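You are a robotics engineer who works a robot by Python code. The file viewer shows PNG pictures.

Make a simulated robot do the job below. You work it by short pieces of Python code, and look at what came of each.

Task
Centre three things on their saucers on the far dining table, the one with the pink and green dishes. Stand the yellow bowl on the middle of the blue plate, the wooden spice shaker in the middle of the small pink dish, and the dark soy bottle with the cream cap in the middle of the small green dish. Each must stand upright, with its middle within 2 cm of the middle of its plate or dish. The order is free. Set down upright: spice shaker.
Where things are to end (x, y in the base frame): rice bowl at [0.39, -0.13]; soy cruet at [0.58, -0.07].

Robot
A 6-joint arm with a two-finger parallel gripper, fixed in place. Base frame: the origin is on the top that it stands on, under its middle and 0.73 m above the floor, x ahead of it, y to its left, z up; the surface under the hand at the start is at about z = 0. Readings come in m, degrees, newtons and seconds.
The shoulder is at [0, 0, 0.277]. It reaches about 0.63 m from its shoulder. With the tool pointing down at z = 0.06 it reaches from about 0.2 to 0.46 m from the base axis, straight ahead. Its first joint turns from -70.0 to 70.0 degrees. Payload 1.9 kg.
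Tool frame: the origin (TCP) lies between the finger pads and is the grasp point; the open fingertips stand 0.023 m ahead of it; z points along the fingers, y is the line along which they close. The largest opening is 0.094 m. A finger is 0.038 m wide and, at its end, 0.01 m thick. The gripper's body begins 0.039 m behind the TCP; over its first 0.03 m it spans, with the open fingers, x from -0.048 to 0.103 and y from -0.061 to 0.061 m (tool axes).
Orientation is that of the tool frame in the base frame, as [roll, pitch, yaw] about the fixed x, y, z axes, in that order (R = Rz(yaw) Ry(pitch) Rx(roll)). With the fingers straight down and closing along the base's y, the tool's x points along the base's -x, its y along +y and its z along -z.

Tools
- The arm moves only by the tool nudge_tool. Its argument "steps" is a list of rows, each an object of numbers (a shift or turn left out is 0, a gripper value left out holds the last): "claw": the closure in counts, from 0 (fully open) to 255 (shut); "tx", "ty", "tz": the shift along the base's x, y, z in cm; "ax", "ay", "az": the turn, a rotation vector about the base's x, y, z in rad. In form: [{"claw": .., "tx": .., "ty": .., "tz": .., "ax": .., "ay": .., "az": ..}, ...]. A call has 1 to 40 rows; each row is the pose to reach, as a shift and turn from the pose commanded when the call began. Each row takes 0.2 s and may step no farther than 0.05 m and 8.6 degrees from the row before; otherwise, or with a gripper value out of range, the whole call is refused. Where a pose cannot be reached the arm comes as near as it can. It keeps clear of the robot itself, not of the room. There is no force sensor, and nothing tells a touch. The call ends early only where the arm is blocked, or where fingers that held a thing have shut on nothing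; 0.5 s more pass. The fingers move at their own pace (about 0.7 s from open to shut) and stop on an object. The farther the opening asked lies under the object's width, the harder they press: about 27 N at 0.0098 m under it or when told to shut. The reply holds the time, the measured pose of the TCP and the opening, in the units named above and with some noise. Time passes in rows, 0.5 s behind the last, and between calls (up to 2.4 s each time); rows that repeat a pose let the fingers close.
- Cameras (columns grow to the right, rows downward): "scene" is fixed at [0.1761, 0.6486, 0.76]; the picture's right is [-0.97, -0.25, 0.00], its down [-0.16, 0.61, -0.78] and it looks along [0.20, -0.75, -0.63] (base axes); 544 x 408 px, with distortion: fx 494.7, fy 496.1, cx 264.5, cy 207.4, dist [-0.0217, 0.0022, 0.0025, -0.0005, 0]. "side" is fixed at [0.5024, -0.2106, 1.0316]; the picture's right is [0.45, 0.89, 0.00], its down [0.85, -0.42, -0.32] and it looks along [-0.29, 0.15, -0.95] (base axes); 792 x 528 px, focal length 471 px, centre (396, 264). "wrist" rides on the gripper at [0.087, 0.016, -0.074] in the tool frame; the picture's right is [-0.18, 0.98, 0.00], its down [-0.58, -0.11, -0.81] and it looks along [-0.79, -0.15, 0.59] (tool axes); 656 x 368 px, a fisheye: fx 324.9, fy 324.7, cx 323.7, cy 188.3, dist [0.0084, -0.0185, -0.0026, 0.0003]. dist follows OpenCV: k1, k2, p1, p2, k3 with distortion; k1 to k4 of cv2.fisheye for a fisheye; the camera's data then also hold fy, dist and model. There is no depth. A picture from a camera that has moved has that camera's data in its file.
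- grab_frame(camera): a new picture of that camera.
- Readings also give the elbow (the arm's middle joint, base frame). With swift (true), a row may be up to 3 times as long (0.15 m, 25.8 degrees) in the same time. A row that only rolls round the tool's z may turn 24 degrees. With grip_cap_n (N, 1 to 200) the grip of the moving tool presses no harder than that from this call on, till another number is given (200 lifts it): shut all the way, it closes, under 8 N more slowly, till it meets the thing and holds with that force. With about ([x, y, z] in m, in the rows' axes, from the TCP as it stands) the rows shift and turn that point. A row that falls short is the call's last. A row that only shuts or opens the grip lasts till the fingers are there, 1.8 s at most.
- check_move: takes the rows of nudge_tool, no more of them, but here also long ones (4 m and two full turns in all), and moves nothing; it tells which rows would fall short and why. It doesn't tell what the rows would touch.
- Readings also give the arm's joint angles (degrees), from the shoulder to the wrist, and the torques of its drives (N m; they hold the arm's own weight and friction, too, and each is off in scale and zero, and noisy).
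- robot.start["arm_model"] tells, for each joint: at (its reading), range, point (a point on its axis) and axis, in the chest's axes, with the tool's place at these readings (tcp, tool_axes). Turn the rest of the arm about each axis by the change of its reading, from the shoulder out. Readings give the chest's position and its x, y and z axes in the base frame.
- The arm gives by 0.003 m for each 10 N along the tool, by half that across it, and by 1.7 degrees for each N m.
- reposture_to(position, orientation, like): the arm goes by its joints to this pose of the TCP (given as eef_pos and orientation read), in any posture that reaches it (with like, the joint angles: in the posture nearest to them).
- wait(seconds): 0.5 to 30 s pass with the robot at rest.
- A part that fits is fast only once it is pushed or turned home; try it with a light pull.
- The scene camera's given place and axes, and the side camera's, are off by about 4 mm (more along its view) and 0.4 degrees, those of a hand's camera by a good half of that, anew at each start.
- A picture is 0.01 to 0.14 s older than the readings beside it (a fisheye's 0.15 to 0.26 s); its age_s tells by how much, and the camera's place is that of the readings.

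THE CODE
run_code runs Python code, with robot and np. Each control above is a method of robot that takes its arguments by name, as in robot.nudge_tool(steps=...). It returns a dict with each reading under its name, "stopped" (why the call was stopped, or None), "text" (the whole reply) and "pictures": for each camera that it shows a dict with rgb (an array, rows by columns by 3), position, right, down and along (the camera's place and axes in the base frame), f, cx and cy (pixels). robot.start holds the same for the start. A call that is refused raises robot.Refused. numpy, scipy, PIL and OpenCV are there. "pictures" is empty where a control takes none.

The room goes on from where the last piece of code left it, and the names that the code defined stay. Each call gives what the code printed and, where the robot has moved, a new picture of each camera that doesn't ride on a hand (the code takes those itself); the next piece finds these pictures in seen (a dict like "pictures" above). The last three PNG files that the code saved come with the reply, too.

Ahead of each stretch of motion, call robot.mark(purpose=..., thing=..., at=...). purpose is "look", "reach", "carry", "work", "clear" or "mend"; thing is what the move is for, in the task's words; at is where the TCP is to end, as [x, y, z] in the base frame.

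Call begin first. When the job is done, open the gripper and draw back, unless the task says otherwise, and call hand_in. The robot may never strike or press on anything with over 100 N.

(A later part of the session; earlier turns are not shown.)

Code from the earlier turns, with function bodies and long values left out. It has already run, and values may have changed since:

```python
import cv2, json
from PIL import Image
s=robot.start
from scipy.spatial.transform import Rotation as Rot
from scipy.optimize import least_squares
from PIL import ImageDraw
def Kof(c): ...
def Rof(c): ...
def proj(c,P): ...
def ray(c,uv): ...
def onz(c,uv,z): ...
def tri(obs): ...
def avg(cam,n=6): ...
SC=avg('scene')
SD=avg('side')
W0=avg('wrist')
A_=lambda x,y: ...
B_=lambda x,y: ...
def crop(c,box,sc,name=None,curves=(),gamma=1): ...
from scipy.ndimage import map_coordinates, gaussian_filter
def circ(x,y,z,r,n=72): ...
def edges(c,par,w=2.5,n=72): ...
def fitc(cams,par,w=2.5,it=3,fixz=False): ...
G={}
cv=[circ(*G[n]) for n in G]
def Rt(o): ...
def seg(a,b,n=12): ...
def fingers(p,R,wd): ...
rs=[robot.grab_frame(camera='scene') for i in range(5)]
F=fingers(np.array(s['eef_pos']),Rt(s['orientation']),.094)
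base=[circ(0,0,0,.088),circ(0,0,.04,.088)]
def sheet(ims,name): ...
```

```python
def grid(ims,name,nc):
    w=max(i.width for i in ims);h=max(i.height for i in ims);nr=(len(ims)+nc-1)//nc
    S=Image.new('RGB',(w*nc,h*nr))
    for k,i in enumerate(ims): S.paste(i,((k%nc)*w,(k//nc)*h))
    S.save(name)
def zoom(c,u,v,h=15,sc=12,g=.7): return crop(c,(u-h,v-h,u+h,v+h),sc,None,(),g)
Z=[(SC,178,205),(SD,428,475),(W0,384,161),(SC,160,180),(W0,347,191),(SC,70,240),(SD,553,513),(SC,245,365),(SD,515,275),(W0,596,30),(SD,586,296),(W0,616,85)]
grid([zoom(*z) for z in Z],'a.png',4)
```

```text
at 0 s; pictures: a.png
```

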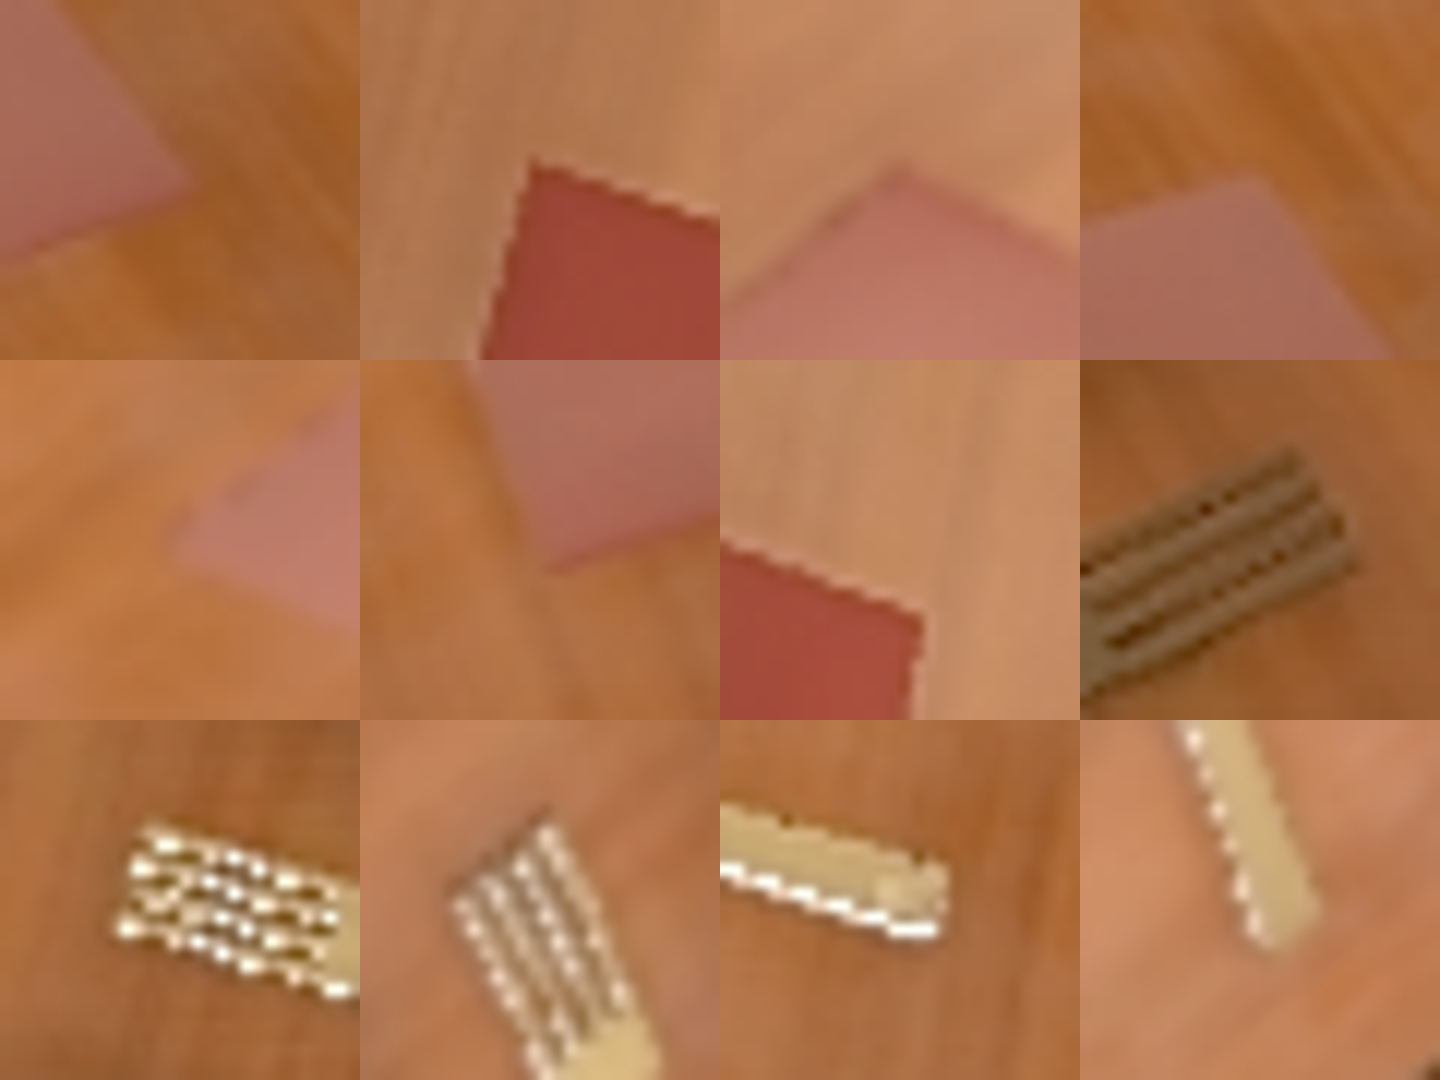

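```python
def zp(k,x,y): c,u,v=Z[k]; return (u-15+(x-(k%4)*360)/12-.5, v-15+(y-(k//4)*360)/12-.5)
def corr(c,d):
    c2=dict(c);R=Rof(c);R2=Rot.from_rotvec(d[3:]).as_matrix()@R
    c2['position']=c['position']+d[:3]@R; c2['right'],c2['down'],c2['along']=R2; return c2
def cdist(c,par,uv):
    P=onz(c,uv,par[2]); t=np.arctan2(P[:,1]-par[1],P[:,0]-par[0])
    f=lambda t:proj(c,np.c_[par[0]+par[3]*np.cos(t),par[1]+par[3]*np.sin(t),np.full(len(t),par[2])])
    a=f(t);tg=f(t+1e-3)-a;tg/=np.linalg.norm(tg,axis=1)[:,None]
    return (uv-a)[:,0]*tg[:,1]-(uv-a)[:,1]*tg[:,0]
CAM={'SC':(SC,0),'SD':(SD,1),'W0':(W0,2)}
p0=np.array([.2131,-.2477,.3354]);R0=Rt(s['orientation'])
T=lambda *v:p0+R0@np.array(v)
KN=[('SC',(330+150/8-.5,20+741/8-.5),T(-.019,.057,.023),.7),('SC',(330+316/8-.5,20+763/8-.5),T(.019,.057,.023),.7)]
for xy,t in [((1398,432),(-.019,.047,.023)),((1436,412),(-.019,.057,.023)),((955,640),(-.019,-.047,.023)),((912,661),(-.019,-.057,.023))]:
    KN.append(('SD',(235+(xy[0]-640)/8-.5,210+xy[1]/8-.5),T(*t),.7))
for xy,t in [((492,262),(.019,-.047,.023)),((577,404),(-.019,-.047,.023)),((1104,172),(.019,.047,.023)),((1090,350),(-.019,.047,.023))]:
    KN.append(('W0',(xy[0]/2.5-.5,xy[1]/2.5-.5),T(*t),2.5))
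PT={'m1':([('SC',zp(0,200,194)),('SD',zp(1,532,160)),('W0',zp(2,900,165))],.002,.0015),
    'm2':([('SC',zp(3,1258,174)),('W0',zp(4,160,543))],.002,.0015),
    'm3':([('SC',zp(5,548,570)),('SD',zp(6,926,616))],.002,.0015),
    'f1':([('SC',zp(7,1331,503)),('SD',zp(8,128,878)),('W0',zp(9,498,858))],.005,.004),
    'f2':([('SD',zp(10,946,903)),('W0',zp(11,1295,942))],.005,.004)}
CI={}
for n in G:
    ob=[]
    for cn in ['SC','SD','W0']:
        c=CAM[cn][0];p=G[n].copy()
        if cn=='W0':
            if n=='green':continue
            p[:3]=onz(c,proj(c,p[:3])+[-5,-7],p[2])[0]
        p,e=fitc([c],p,fixz=True);uv,nr,st=edges(c,p,2);k=np.abs(cdist(c,p,uv))<.6
        ob.append((cn,uv[k],1.3));print(n,cn,p,k.sum())
    CI[n]=ob
bS=lambda L:np.array([(380+x/6-.5,240+y/6-.5) for x,y in L]);bD=lambda L:np.array([(330+(x-720)/7-.5,130+y/7-.5) for x,y in L])
BB=[('SC',bS([(76,480),(100,570),(160,648),(240,706),(330,740),(430,755),(500,750)])),('SD',bD([(870,550),(930,607),(1000,640),(1080,653),(1160,643),(1240,602),(1300,537),(1335,465)]))]
BT=[('SC',bS([(108,430),(145,497),(190,553),(260,610),(350,651),(450,668),(500,667)])),('SD',bD([(835,420),(880,512),(960,578),(1080,603),(1160,592),(1230,556),(1290,497),(1330,425)]))]
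def BA(x0=None,verbose=True):
    pn=list(PT);cn_=list(CI)
    x=np.r_[np.zeros(18),np.concatenate([tri([(CAM[a][0],b) for a,b in PT[n][0]])[0] for n in pn]),np.concatenate([G[n] for n in cn_]),.088,.04,.087]
    def un(x):
        C={k:corr(c,x[6*i:6*i+6]) for k,(c,i) in CAM.items()};o=18
        P={n:x[o+3*i:o+3*i+3] for i,n in enumerate(pn)};o+=3*len(pn)
        Q={n:x[o+4*i:o+4*i+4] for i,n in enumerate(cn_)};return C,P,Q,x[-3:]
    sg=np.r_[.004,.004,.007,[np.radians(.4)]*3];sg=np.r_[sg,sg,sg*.6]
    def res(x):
        C,P,Q,b=un(x);r=[x[:18]/sg]
        for a,uv,p,e in KN: r.append((proj(C[a],p)[0]-uv)/e)
        for n in pn:
            for a,uv in PT[n][0]: r.append((proj(C[a],P[n])[0]-uv)/.5)
            r.append([(P[n][2]-PT[n][1])/PT[n][2]])
        for a,uv in BB: r.append(cdist(C[a],(0,0,0,b[0]),uv)/.7)
        for a,uv in BT: r.append(cdist(C[a],(0,0,b[1],b[2]),uv)/.7)
        for n in cn_:
            for a,uv,e in CI[n]: r.append(cdist(C[a],Q[n],uv)/e)
        return np.concatenate(r)
    r=least_squares(res,x,x_scale=.001);C,P,Q,b=un(r.x)
    sd=np.sqrt(np.diag(np.linalg.inv(r.jac.T@r.jac)));_,_,Qs,_=un(sd)
    if verbose:
        print('cam/sig',(r.x[:18]/sg).round(1));print('res',r.fun[18:70].round(1));print(P,b)
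        for n in Q: print(n,Q[n],'+-',Qs[n],[(a,round(float(np.std(cdist(C[a],Q[n],uv))),2)) for a,uv,e in CI[n]])
    return r.x[:18].reshape(3,6),C,Q
D,C,Q=BA()
```

```text
bowl SC [ 0.408  -0.3682  0.0714  0.0619] 72
bowl SD [ 0.4089 -0.3677  0.0714  0.0611] 72
bowl W0 [ 0.3918 -0.3699  0.0714  0.0593] 71
plate SC [ 0.3957 -0.1274  0.0286  0.0793] 70
plate SD [ 0.3945 -0.128   0.0286  0.0784] 71
plate W0 [ 0.3824 -0.136   0.0286  0.0767] 64
green SC [ 0.5856 -0.0646  0.0392  0.0476] 64
green SD [ 0.5832 -0.0654  0.0392  0.0461] 63
pink SC [0.4198 0.124  0.0376 0.0476] 69
pink SD [0.4174 0.1232 0.0376 0.0477] 72
pink W0 [0.4076 0.1098 0.0376 0.0467] 72
cam/sig [ 0.4 -0.7  0.4  1.1 -0.3  0.6 -0.9  0.3  0.1  0.1 -0.  -0.7 -0.   0.4
  0.2  0.9 -1.1  0.6]
res [-0.2  0.6 -0.6  0.6 -1.1  0.7  0.2  0.5  0.6 -0.2 -0.2 -0.   0.2 -0.2
  0.6  1.1 -0.6 -0.4 -0.7 -0.1 -0.2 -0.4 -0.3 -0.3  0.2  0.3 -0.7  0.4
 -0.   0.2  0.5 -0.5 -0.6 -0.1 -0.4 -0.2 -0.  -0.7 -0.4 -0.  -0.5  0.1
 -0.5 -0.7  0.  -0.1 -0.   0.  -0.1 -0.3 -1.2 -1.3]
{'m1': array([ 0.6088, -0.2013,  0.0009]), 'm2': array([ 0.699 , -0.2888,  0.0012]), 'm3': array([ 0.7938, -0.0183,  0.002 ]), 'f1': array([0.3234, 0.1683, 0.002 ]), 'f2': array([0.4518, 0.2972, 0.0046])} [0.0878 0.0404 0.0859]
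bowl [ 0.4058 -0.3742  0.0594  0.0618] +- [0.0011 0.001  0.0011 0.0003] [('SC', 0.2), ('SD', 0.15), ('W0', 0.21)]
plate [ 0.3927 -0.1319  0.0181  0.0792] +- [0.001  0.0008 0.0009 0.0003] [('SC', 0.22), ('SD', 0.22), ('W0', 0.22)]
green [ 0.5837 -0.0693  0.0272  0.047 ] +- [0.0013 0.0012 0.0011 0.0003] [('SC', 0.24), ('SD', 0.27)]
pink [0.4169 0.121  0.0282 0.048 ] +- [0.0011 0.001  0.001  0.0002] [('SC', 0.17), ('SD', 0.17), ('W0', 0.18)]
at 0 s; pictures: none, as the robot has not moved
```

```python
sc,sd,w0=C['SC'],C['SD'],C['W0']
a8=lambda x,y:(290+x/8-.5,240+y/8-.5); b10=lambda x,y:(400+x/10-.5,180+y/10-.5)
for n,a,b in [('captop',(236,209),(313,794)),('spout',(252,102),(174,868)),('shk',(627,848),(607,171)),('belly',(594,1010),(584,283))]:
    print(n,tri([(sc,a8(*a)),(sd,b10(*b))]))
for a in [(121,517),(200,559),(283,546)]: print('bot',onz(sc,a8(*a),.004))
for b in [(255,1028),(350,1020)]: print('botS',onz(sd,b10(*b),.004))
for a in [(112,298),(343,325)]: print('sh',onz(sc,a8(*a),.064))
for b in [(180,915),(422,885)]: print('shS',onz(sd,b10(*b),.064))
sheet([crop(sc,(295,245,345,320),14,None,(),.45),crop(sd,(405,240,455,295),14,None,(),.45)],'a.png')
bx,by=Q['bowl'][:2]
cv=[circ(bx,by,0,.026,36),circ(bx,by,.012,.026,36),circ(*Q['bowl'])]
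sheet([crop(sc,(248,138,310,195),9,None,cv,.7),crop(sd,(265,382,340,457),7,None,cv,.7),crop(w0,(212,60,312,150),6,None,cv,.7)],'b.png')
```

```text
captop (array([0.2379, 0.0002, 0.0952]), [array([-0.1296,  0.0337]), array([-0.0797, -0.0922])])
spout (array([ 0.2399, -0.0338,  0.0968]), [array([-0.0063,  0.0147]), array([-0.0053, -0.0125])])
shk (array([0.131 , 0.1354, 0.0734]), [array([ 0.2433, -0.0406]), array([0.1194, 0.1266])])
belly (array([0.1311, 0.1365, 0.0166]), [array([-0.4005,  0.0654]), array([-0.1912, -0.2236])])
bot [[0.2555 0.0206 0.004 ]]
bot [[0.2346 0.0283 0.004 ]]
bot [[0.2159 0.0192 0.004 ]]
botS [[ 0.2562 -0.0173  0.004 ]]
botS [[0.2643 0.0028 0.004 ]]
sh [[0.264 0.006 0.064]]
sh [[0.2098 0.0003 0.064 ]]
shS [[ 0.2408 -0.0313  0.064 ]]
shS [[0.2584 0.0185 0.064 ]]
at 0 s; pictures: a.png, b.png
```

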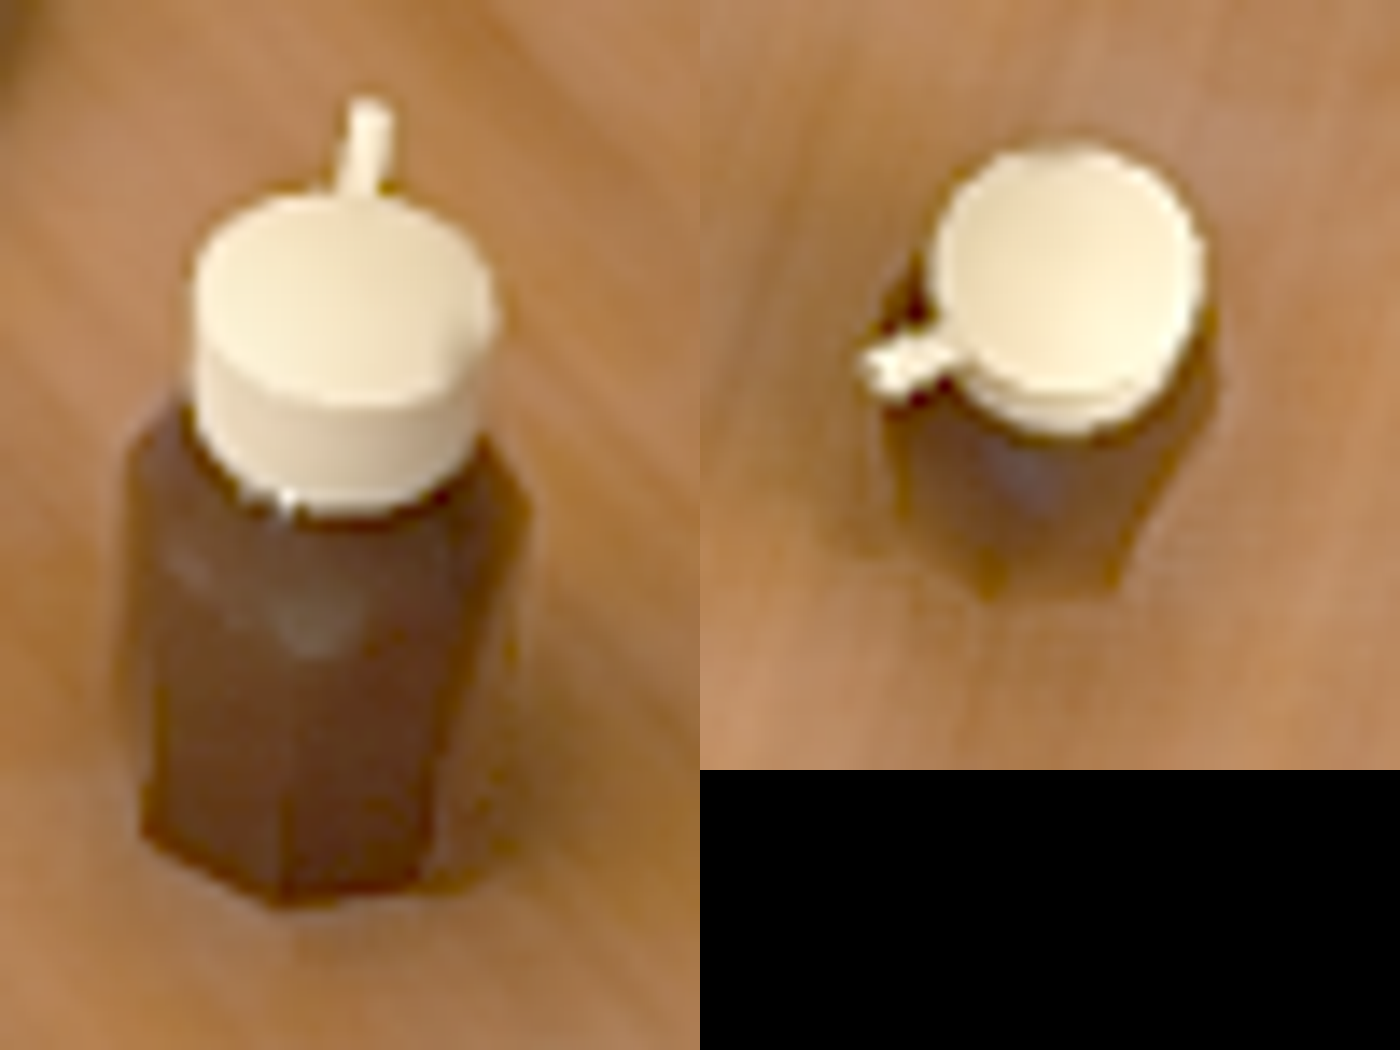

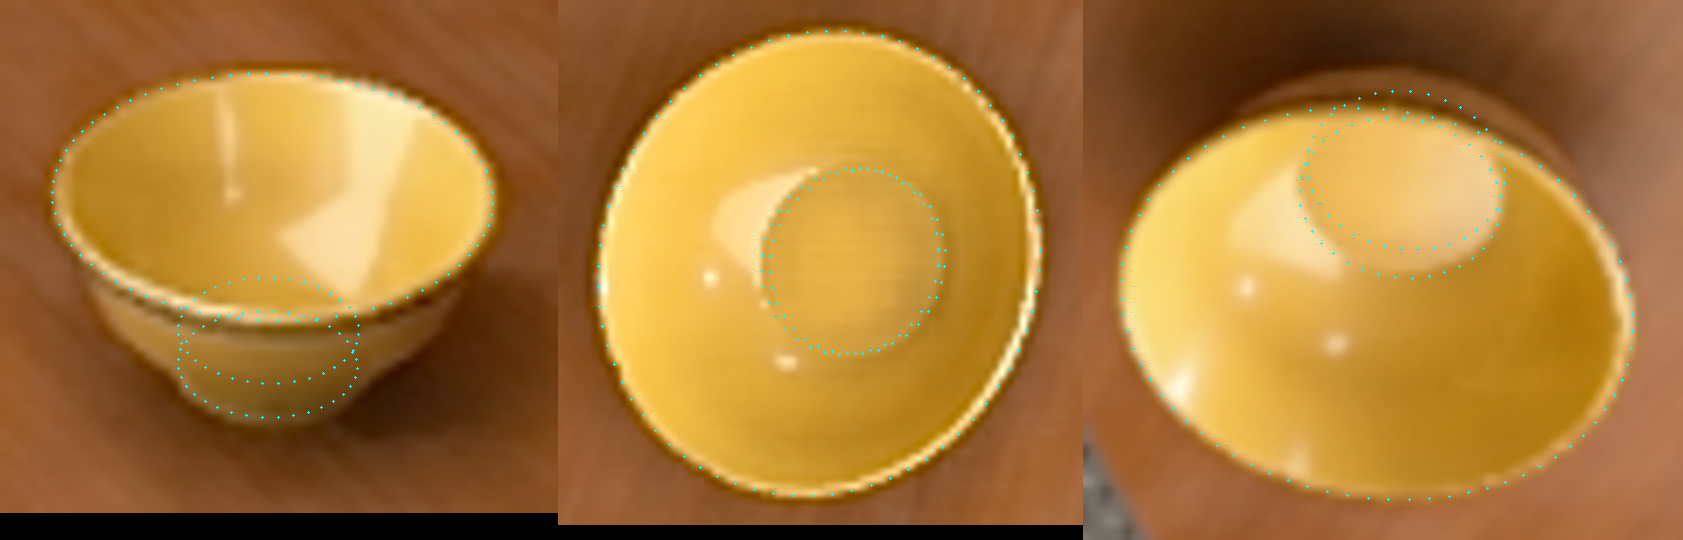

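```python
AM=s['arm_model'];AT=np.array(AM['at']);RG=np.array(AM['range']);PNT=np.array(AM['point']);AX=np.array(AM['axis']);CH=np.array([0,0,.2766])
JI=[0,1,3,4,5,6]
def fk(q,all_=False):
    R=np.eye(3);t=np.zeros(3);pts=[]
    for qi,j in zip(q,JI):
        a=AX[j]/np.linalg.norm(AX[j]);Rj=Rot.from_rotvec(a*np.radians(qi-AT[j])).as_matrix()
        pts.append(R@PNT[j]+t+CH)
        t=t+R@(PNT[j]-Rj@PNT[j]);R=R@Rj
    p=R@np.array(AM['tcp'])+t+CH;Rr=R@np.array(AM['tool_axes']).T
    return (p,Rr,pts) if all_ else (p,Rr)
def ik(p,R,q0,lim=True):
    def f(q):
        a,b=fk(q);return np.r_[(a-p)*1000,Rot.from_matrix(b@R.T).as_rotvec()*200]
    lo,hi=RG[JI,0].copy(),RG[JI,1].copy()
    if not lim: lo[3:]=-400;hi[3:]=400
    r=least_squares(f,np.clip(q0,lo+.01,hi-.01),bounds=(lo,hi),max_nfev=60);return r.x,np.linalg.norm(r.fun)
def iks(p,R):
    out=[]
    for a in (-120,-40,40,120):
        for b in (-70,70):
            q,e=ik(np.array(p),R,[-np.degrees(np.arctan2(p[1],p[0])),50,80,a,b,0],False);q[3:]=(q[3:]+180)%360-180
            if e<.5 and not any(np.abs(q-o).max()<2 for o in out): out.append(q)
    return sorted([o.round(0).tolist() for o in out],key=lambda o:-o[4])
def Rz(a): return Rot.from_euler('z',a,degrees=True).as_matrix()
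def ori(xaz,tilt=0,taz=0):
    "tool down with its x at azimuth xaz, then the fingers lean by tilt toward azimuth taz"
    R=Rz(xaz)@np.diag([1.,-1,-1]);ax=np.array([np.sin(np.radians(taz)),-np.cos(np.radians(taz)),0])
    return Rot.from_rotvec(ax*np.radians(tilt)).as_matrix()@R
print(ori(0,58,0))
BOT=np.array([.2377,.0005,0]);SHK=np.array([.131,.136,0]);GR=np.r_[Q['green'][:2],0];PK=np.r_[Q['pink'][:2],0];PL=np.r_[Q['plate'][:2],0];BW=np.r_[Q['bowl'][:2],0]
u=lambda a:np.array([np.cos(np.radians(a)),np.sin(np.radians(a)),0]);ez=np.array([0,0,1.])
for t in (58,65):
    for ph in (-63.5,-108.5,71.5):
        R=ori(ph,t,ph);print('pick',t,ph,iks(BOT+ez*.052-R[:,2]*.008,R))
    for ph in (-20,-7,6):
        R=ori(ph,t,ph);print('place',t,ph,iks(GR+ez*.059-R[:,2]*.008,R))
for xa in (227,47):
    print('bowl',xa,iks(BW-u(-43)*.058+ez*.056,ori(xa,22,-43)),iks(PL-u(-43)*.058+ez*.062,ori(xa,22,-43)))
for xa in (-90,-44,0,46,136):
    print('shk',xa,iks(SHK+ez*.068,ori(xa)),iks(PK+ez*.075,ori(xa)))
def octa(c,z,r,a0=4):
    V=[c+u(a0+45*k)*r+ez*z for k in range(9)];return np.concatenate([seg(V[k],V[k+1],6) for k in range(8)])
cv=[octa(BOT,0,.030),octa(BOT,.06,.030),circ(*BOT[:2],.076,.0188,36),circ(*BOT[:2],.095,.0188,36)]+[circ(*SHK[:2],z,r,36) for z,r in [(.018,.0225),(.046,.011),(.058,.0143),(.072,.0125)]]
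sheet([crop(sc,(295,245,345,320),14,None,cv,.45),crop(sd,(405,240,455,295),14,None,cv,.45)],'a.png')
sheet([crop(sc,(342,330,388,388),12,None,(),.7),crop(sc,(342,330,388,388),12,None,cv,.7),crop(sd,(440,185,476,225),14,None,cv,.7)],'b.png')
cv=[circ(bx,by,z,r,60) for z,r in [(0,.028),(.008,.029),(.02,.042),(.032,.0505),(.045,.0565)]]
sheet([crop(sc,(248,138,310,195),12,None,cv,.6),crop(w0,(212,60,312,150),8,None,cv,.6)],'w.png')
```

```text
[[ 0.5299  0.      0.848 ]
 [ 0.     -1.      0.    ]
 [ 0.848   0.     -0.5299]]
pick 58 -63.5 [[-38.0, 69.0, 127.0, -107.0, 66.0, 1.0], [-38.0, 69.0, 127.0, 109.0, -66.0, -143.0]]
pick 58 -108.5 [[-26.0, 71.0, 97.0, -63.0, 79.0, -32.0], [-26.0, 71.0, 97.0, 162.0, -79.0, -167.0]]
pick 58 71.5 [[36.0, 69.0, 122.0, 61.0, 65.0, -30.0], [36.0, 69.0, 122.0, -84.0, -65.0, -174.0]]
place 58 -20 [[2.0, 97.0, 19.0, -70.0, 19.0, -111.0], [2.0, 97.0, 19.0, 119.0, -19.0, 79.0]]
place 58 -7 [[7.0, 92.0, 31.0, -165.0, 1.0, -15.0], [7.0, 92.0, 31.0, 15.0, -1.0, 165.0]]
place 58 6 [[11.0, 97.0, 20.0, 63.0, 18.0, 100.0], [11.0, 97.0, 20.0, -108.0, -18.0, -71.0]]
pick 65 -63.5 [[-40.0, 73.0, 123.0, -105.0, 73.0, -2.0], [-40.0, 73.0, 123.0, 116.0, -73.0, -141.0]]
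pick 65 -108.5 [[-28.0, 75.0, 91.0, -67.0, 89.0, -36.0], [-28.0, 75.0, 91.0, 166.0, -89.0, -163.0]]
pick 65 71.5 [[39.0, 73.0, 118.0, 55.0, 73.0, -32.0], [39.0, 73.0, 118.0, -85.0, -73.0, -171.0]]
place 65 -20 [[2.0, 96.0, 28.0, -121.0, 21.0, -61.0], [2.0, 96.0, 28.0, 70.0, -21.0, 130.0]]
place 65 -7 [[7.0, 93.0, 36.0, 177.0, 16.0, -5.0], [7.0, 93.0, 36.0, 5.0, -16.0, -177.0]]
place 65 6 [[11.0, 95.0, 29.0, 113.0, 21.0, 48.0], [11.0, 95.0, 29.0, -57.0, -21.0, -121.0]]
bowl 227 [[43.0, 76.0, 51.0, -9.0, 35.0, -98.0], [43.0, 76.0, 51.0, -171.0, -35.0, 100.0]] [[9.0, 55.0, 108.0, -100.0, 14.0, 35.0], [9.0, 55.0, 108.0, 87.0, -14.0, -138.0]]
bowl 47 [[43.0, 76.0, 51.0, -9.0, 35.0, 82.0], [43.0, 76.0, 51.0, -171.0, -35.0, -80.0]] [[9.0, 55.0, 108.0, -100.0, 14.0, -145.0], [9.0, 55.0, 108.0, 87.0, -14.0, 42.0]]
shk -90 [[-46.0, 46.0, 145.0, 177.0, 12.0, 133.0], [-46.0, 46.0, 145.0, 3.0, -12.0, -41.0]] [[-16.0, 72.0, 52.0, -18.0, 66.0, -92.0], [-16.0, 72.0, 52.0, -162.0, -66.0, 124.0]]
shk -44 [[-46.0, 46.0, 145.0, 177.0, 12.0, 87.0], [-46.0, 46.0, 145.0, 3.0, -12.0, -87.0]] [[-16.0, 72.0, 52.0, -18.0, 66.0, -138.0], [-16.0, 72.0, 52.0, -162.0, -66.0, 78.0]]
shk 0 [[-46.0, 46.0, 145.0, 177.0, 12.0, 43.0], [-46.0, 46.0, 145.0, 3.0, -12.0, -131.0]] [[-16.0, 72.0, 52.0, -18.0, 66.0, 178.0], [-16.0, 72.0, 52.0, -162.0, -66.0, 34.0]]
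shk 46 [[-46.0, 46.0, 145.0, 177.0, 12.0, -3.0], [-46.0, 46.0, 145.0, 3.0, -12.0, -177.0]] [[-16.0, 72.0, 52.0, -18.0, 66.0, 132.0], [-16.0, 72.0, 52.0, -162.0, -66.0, -12.0]]
shk 136 [[-46.0, 46.0, 145.0, 177.0, 12.0, -93.0], [-46.0, 46.0, 145.0, 3.0, -12.0, 93.0]] [[-16.0, 72.0, 52.0, -18.0, 66.0, 42.0], [-16.0, 72.0, 52.0, -162.0, -66.0, -102.0]]
at 0 s; pictures: a.png, b.png, w.png
```

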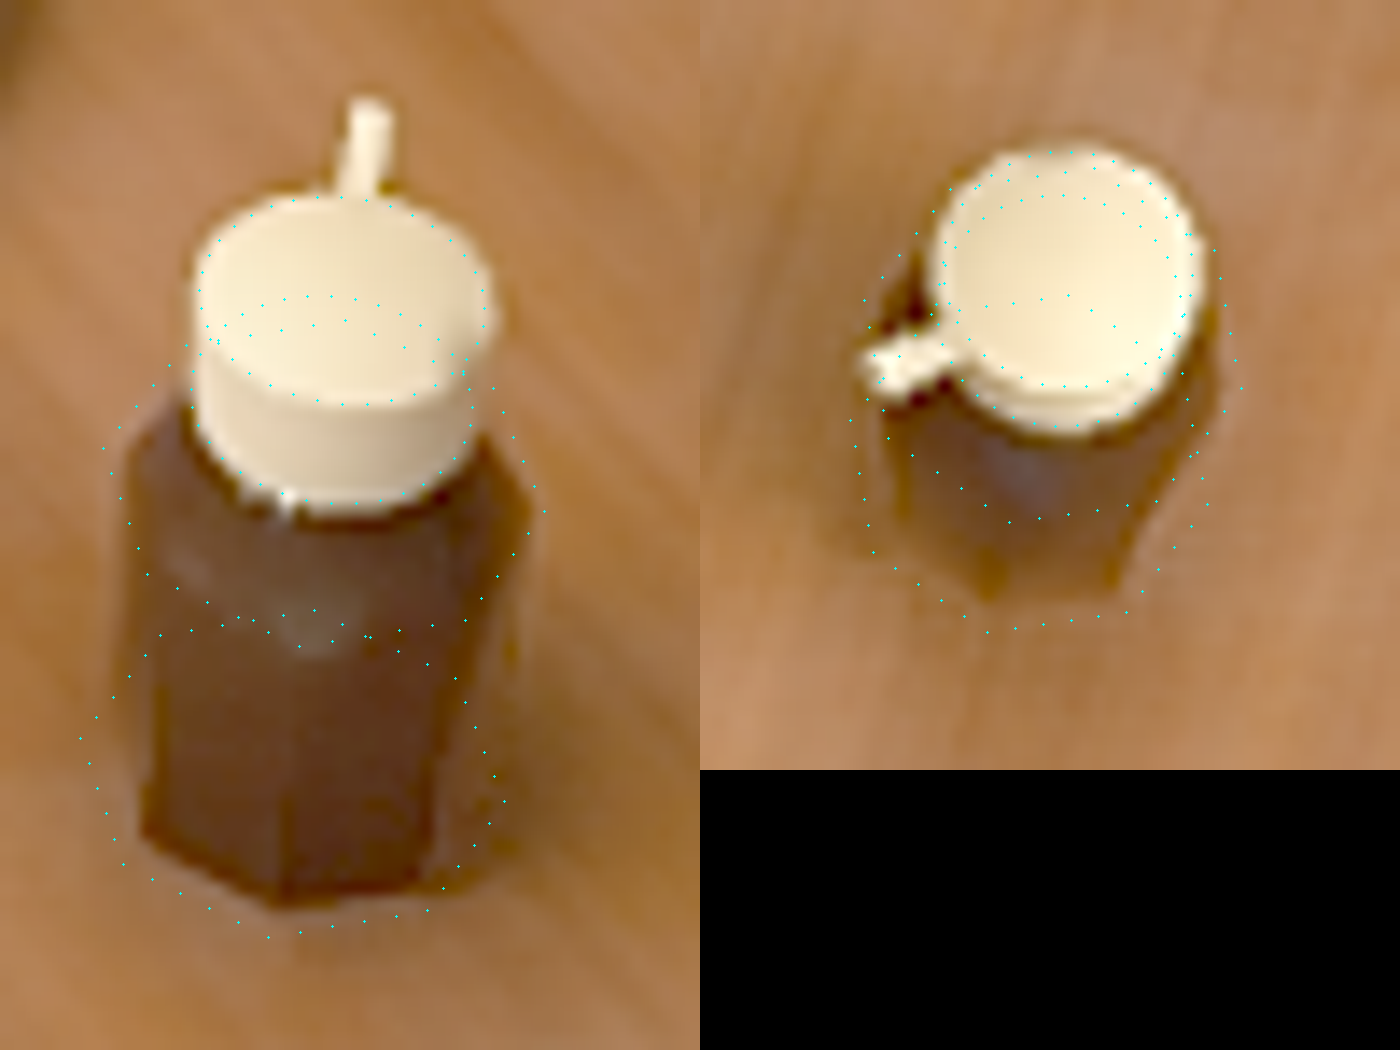

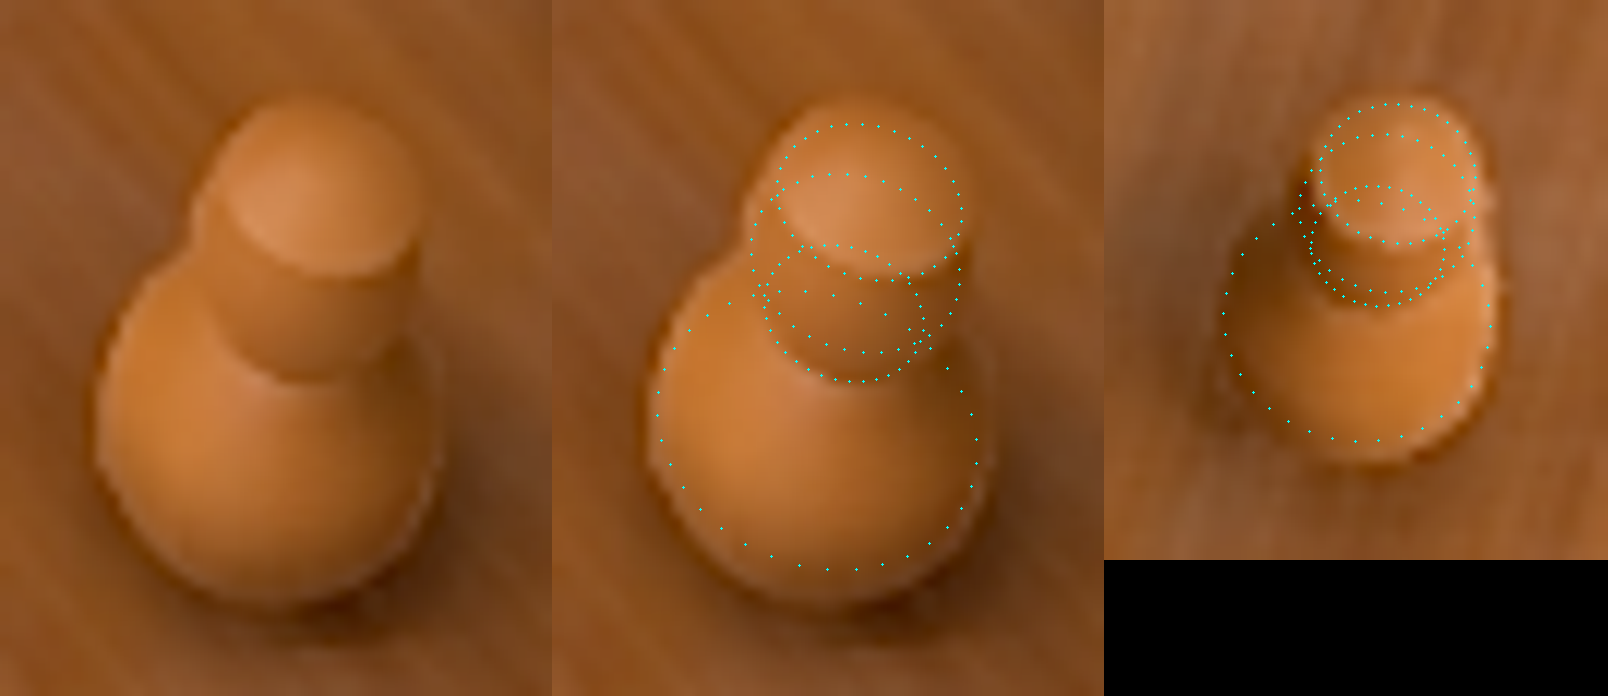

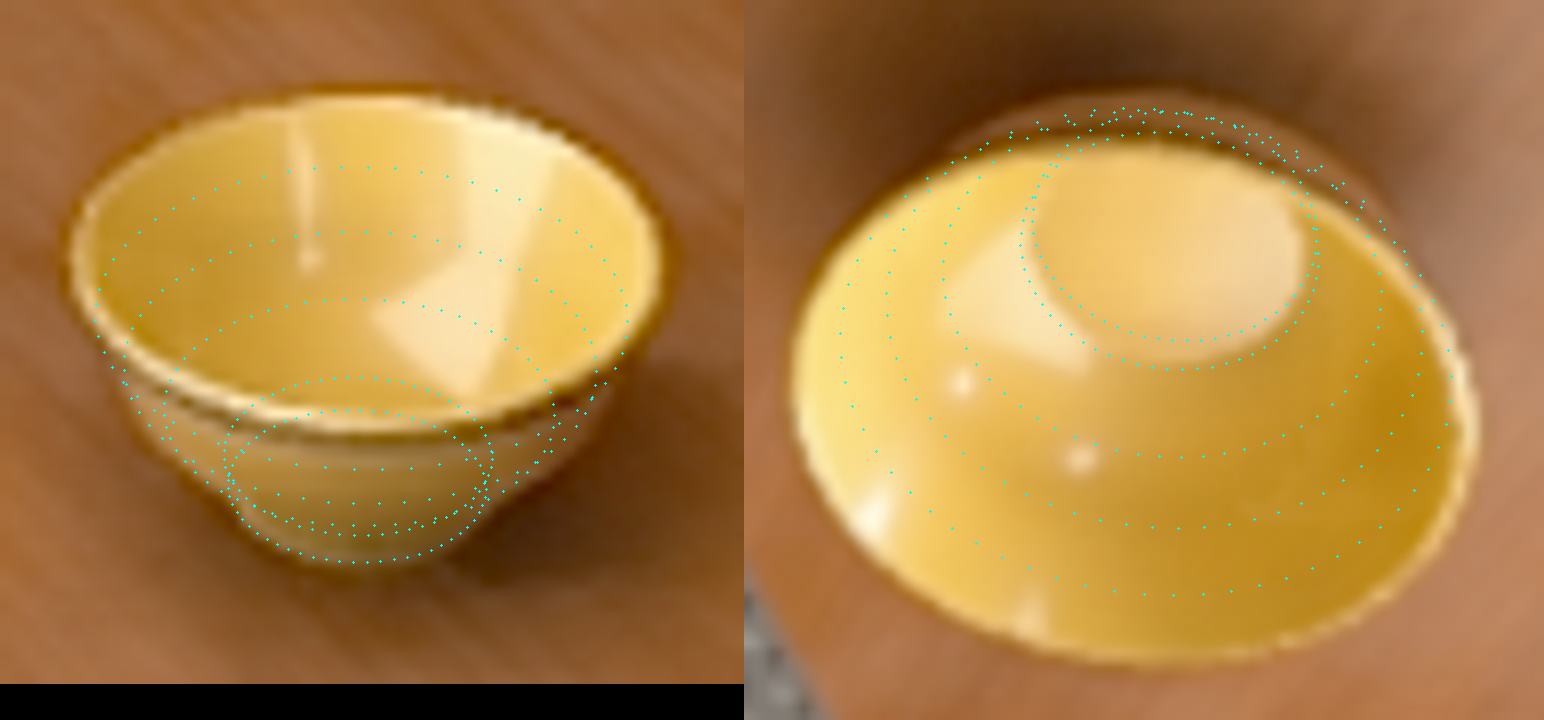

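```python
from scipy.spatial.transform import Slerp
from scipy.special import comb
cmd={'p':p0.copy(),'R':np.array(AM['tool_axes']).T.copy(),'claw':0}
cmd['R']=Rot.from_matrix(cmd['R']).as_matrix()
qnow=np.array(s['joint angles'])[JI]
def claw(w): return int(round(255*(1-w/.094)))
def sm(x): x=np.clip(x,0,1); return x*x*(3-2*x)
def path(pts,Ra,Rb,ca,cb,rwin=(0,1),cwin=(0,.7),v=.035,w=6.5,nmin=3):
    "Bezier through control points, eased; the turn and the claw change happen inside their windows of the path length"
    pts=np.array(pts);n=len(pts)-1;t=np.linspace(0,1,400)
    P=sum(comb(n,k)*(t**k*(1-t)**(n-k))[:,None]*pts[k] for k in range(n+1))
    L=np.r_[0,np.cumsum(np.linalg.norm(np.diff(P,axis=0),axis=1))];f=L/L[-1]
    g=sm((f-rwin[0])/(rwin[1]-rwin[0]));rv=Rot.from_matrix(Rb@Ra.T).as_rotvec();ang=np.degrees(np.linalg.norm(rv))
    cost=np.r_[0,np.cumsum(np.maximum(np.diff(L)/v,np.diff(g)*ang/w))]
    N=max(nmin,int(np.ceil(cost[-1]*1.35)));tt=np.linspace(0,1,1000);sp=np.minimum(1,np.minimum(tt,1-tt)/.25);e=np.cumsum(sp);e/=e[-1]
    out=[]
    for k in range(1,N+1):
        c=np.interp(k/N,tt,e)*cost[-1];I=lambda y:np.interp(c,cost,y)
        out.append((np.array([I(P[:,i]) for i in range(3)]),Rot.from_rotvec(rv*I(g)).as_matrix()@Ra,int(round(ca+(cb-ca)*np.clip((I(f)-cwin[0])/(cwin[1]-cwin[0]),0,1)))))
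    return out
def rows(W):
    out=[]
    for p,R,c in W:
        d=(p-cmd['p'])*100;a=Rot.from_matrix(R@cmd['R'].T).as_rotvec()
        out.append(dict(claw=c,tx=float(d[0]),ty=float(d[1]),tz=float(d[2]),ax=float(a[0]),ay=float(a[1]),az=float(a[2])))
    return out
LOG=[]
def go(W,**kw):
    global qnow,last
    r=robot.nudge_tool(steps=rows(W),**kw);last=r
    cmd['p'],cmd['R'],cmd['claw']=W[-1][0].copy(),W[-1][1].copy(),W[-1][2];qnow=np.array(r['joint angles'])[JI]
    print(r['text']);print('stopped',r['stopped'],'err mm',((np.array(r['eef_pos'])-cmd['p'])*1000).round(1),'deg',np.degrees(Rot.from_matrix(Rt(r['orientation'])@cmd['R'].T).as_rotvec()).round(2))
    LOG.append((dict(cmd),{k:v for k,v in r.items() if k!='pictures'}));return r
def sim(W,q,show=True):
    Qs=[q];es=[]
    for p,R,c in W: q,e=ik(p,R,q);Qs.append(q);es.append(e)
    Qs=np.array(Qs)
    if show: print(' n',len(W),'err',round(max(es),2),'end',q.round(0),'maxstep',np.abs(np.diff(Qs,axis=0)).max(0).round(0),'q3',Qs[:,2].min().round(),Qs[:,2].max().round(),'q4',Qs[:,3].min().round(),'q5min',Qs[:,4].min().round())
    return q
# bowl
azb=-45;Rb=ori(azb-90,16,azb);Pb=BW-u(azb)*.0572+ez*.057;Pb0=Pb-Rb[:,2]*.055
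W1=path([cmd['p'],cmd['p']+[.07,-.04,-.04],Pb0-Rb[:,2]*.09,Pb0],cmd['R'],Rb,0,claw(.04),rwin=(0,.9))
q=sim(W1,qnow);W2=path([Pb0,Pb],Rb,Rb,146,146,v=.018);q=sim(W2,q)
azp=-24;Rp=Rz(azp-azb)@Rb;Pp=PL-u(azp)*.0572+ez*.063
W3=path([Pb,Pb+ez*.09,Pp+ez*.09,Pp],Rb,Rp,255,255,rwin=(.1,.9));q=sim(W3,q)
Rs=ori(-70,22,-70);Ps=SHK+ez*.066;Ps0=Ps-Rs[:,2]*.06
W4=path([Pp,Pp-Rp[:,2]*.16,Ps0+[.06,-.04,.13],Ps0-Rs[:,2]*.05,Ps0],Rp,Rs,146,100,rwin=(.1,.8));q=sim(W4,q)
W5=path([Ps0,Ps],Rs,Rs,100,100,v=.018);q=sim(W5,q)
Rk=Rz(10)@Rs;Pk=PK+ez*.073
W6=path([Ps,Ps+ez*.1,Pk+ez*.1,Pk],Rs,Rk,255,255);q=sim(W6,q)
for tl,ph in [(58,-15),(60,-16),(62,-17)]:
    Rc=ori(-63.5,tl,-63.5);Pc=BOT+ez*.05-Rc[:,2]*.007;Pc0=Pc-Rc[:,2]*.075
    W7=path([Pk,Pk-Rk[:,2]*.12,Pc0-Rc[:,2]*.08,Pc0],Rk,Rc,100,0,rwin=(.15,.95));q2=sim(W7,q)
    W8=path([Pc0,Pc],Rc,Rc,0,0,v=.018);q2=sim(W8,q2)
    Rg=ori(ph,tl,ph);Pg=GR+ez*.057-Rg[:,2]*.007
    W9=path([Pc,Pc+ez*.12,Pg+ez*.11,Pg],Rc,Rg,255,255,rwin=(.1,.9));q2=sim(W9,q2)
ALL=sum([w[::-1][::4][::-1] for w in [W1,W2,W3,W4,W5,W6,W7,W8,W9]],[])
print(len(ALL));print(robot.check_move(steps=rows(ALL))['text'])
print('mount',tri([(sc,(510,295)),(sd,(560,5))]),'glass',onz(sd,(541,146),0))
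```

```text
n 13 err 0.0 end [  42.   67.   53.  -14.   50. -100.] maxstep [1. 6. 4. 2. 7. 4.] q3 53.0 75.0 q4 -30.0 q5min 50.0
 n 5 err 0.0 end [  42.   82.   36.  -15.   54. -101.] maxstep [0. 4. 5. 0. 2. 1.] q3 36.0 53.0 q4 -15.0 q5min 50.0
 n 12 err 0.0 end [ 17.  54. 107. -35.   4. -50.] maxstep [ 4.  8. 13. 12.  6. 14.] q3 36.0 107.0 q4 -35.0 q5min 4.0
 n 19 err 0.0 end [-65.  36. 131. -40.  37. -26.] maxstep [10.  7.  5.  5.  5.  7.] q3 107.0 134.0 q4 -44.0 q5min 4.0
 n 5 err 0.0 end [-61.  50. 134. -63.  23.   3.] maxstep [1. 4. 1. 8. 4. 9.] q3 131.0 134.0 q4 -63.0 q5min 23.0
 n 14 err 0.0 end [-24.  71.  58. -45.  61. -94.] maxstep [ 5.  7. 11.  5.  6. 13.] q3 58.0 135.0 q4 -63.0 q5min 23.0
 n 12 err 0.0 end [-53.  60. 126. -85.  65. -11.] maxstep [ 5.  7. 12.  8.  3. 13.] q3 58.0 126.0 q4 -85.0 q5min 60.0
 n 6 err 0.0 end [ -38.   70.  126. -107.   66.    1.] maxstep [3. 2. 0. 5. 1. 3.] q3 126.0 127.0 q4 -107.0 q5min 64.0
 n 17 err 0.0 end [   4.   96.   24.  -75.   11. -105.] maxstep [ 5.  9. 16. 29.  9. 28.] q3 24.0 129.0 q4 -152.0 q5min 11.0
 n 13 err 0.0 end [-54.  61. 125. -85.  67. -12.] maxstep [ 5.  7. 11.  7.  4. 12.] q3 58.0 125.0 q4 -85.0 q5min 60.0
 n 6 err 0.0 end [ -38.   71.  125. -107.   68.    0.] maxstep [4. 2. 1. 5. 1. 3.] q3 125.0 126.0 q4 -107.0 q5min 66.0
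 n 17 err 0.0 end [  4.  95.  26. -97.  12. -83.] maxstep [ 5.  9. 16. 20.  9. 19.] q3 26.0 129.0 q4 -154.0 q5min 12.0
 n 13 err 0.0 end [-55.  63. 123. -84.  69. -12.] maxstep [ 5.  7. 11.  8.  4. 12.] q3 58.0 123.0 q4 -84.0 q5min 60.0
 n 6 err 0.0 end [ -39.   72.  124. -106.   70.   -1.] maxstep [4. 2. 1. 5. 1. 3.] q3 123.0 125.0 q4 -106.0 q5min 68.0
 n 17 err 0.0 end [   3.   95.   27. -112.   15.  -68.] maxstep [ 5.  8. 16. 15.  9. 13.] q3 27.0 128.0 q4 -155.0 q5min 15.0
31
every row is in reach
mount (array([0.041 , 0.3214, 0.4359]), [array([ 0.6915, -0.1789]), array([0.1689, 0.3357])]) glass [[0.0708 0.4143 0.    ]]
at 0 s; pictures: scene, side
```

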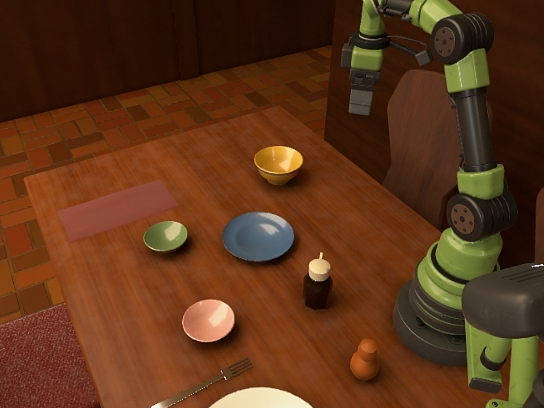

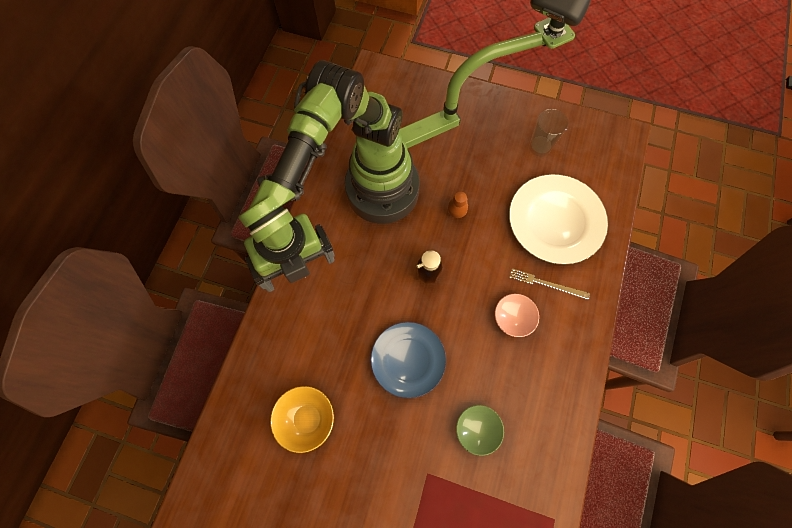

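```python
robot.mark(purpose='reach',thing='yellow bowl',at=Pb.tolist())
r=go(W1)
def look(n=4):
    global sc,sd,wr,RAW
    RAW=(avg('scene',n),avg('side',n),avg('wrist',n+2))
    sc,sd,wr=[corr(c,d) for c,d in zip(RAW,D)]
look();RAW1=RAW
F=fingers(cmd['p'],cmd['R'],r['width']);cv=[circ(*Q[n]) for n in Q]
sheet([crop(sc,(240,80,350,200),7,None,F+cv,.7),crop(sd,(230,320,350,460),6,None,F+cv,.7)],'a.png')
crop(wr,(0,0,656,368),2.2,'w.png',F+cv+fingers(Pb,Rb,.003),.7)
```

```text
time_s: 3.0
eef_pos: [0.354, -0.323, 0.1108]
orientation: [-163.8, -0.1, -135.2]
width: 0.04
joint angles: [42.1, 67.2, 0.0, 53.6, -14.6, 50.3, -99.4]
joint torques: [-0.2, -12.76, 0.3, -4.65, -0.06, -0.33, -0.03]
elbow: [0.1863, -0.1678, 0.3588]
joints allow a turn about the tool's z of: [270.0, -70.0]
chest position: [0.0006, -0.0009, 0.2758]
chest axes: [[1.0, 0.0, 0.0], [0.0, 1.0, 0.0], [0.0, 0.0, 1.0]]
stopped None err mm [-0.6  0.   0.9] deg [-0.21 -0.07 -0.2 ]
at 3 s; pictures: scene, side, a.png, w.png
```

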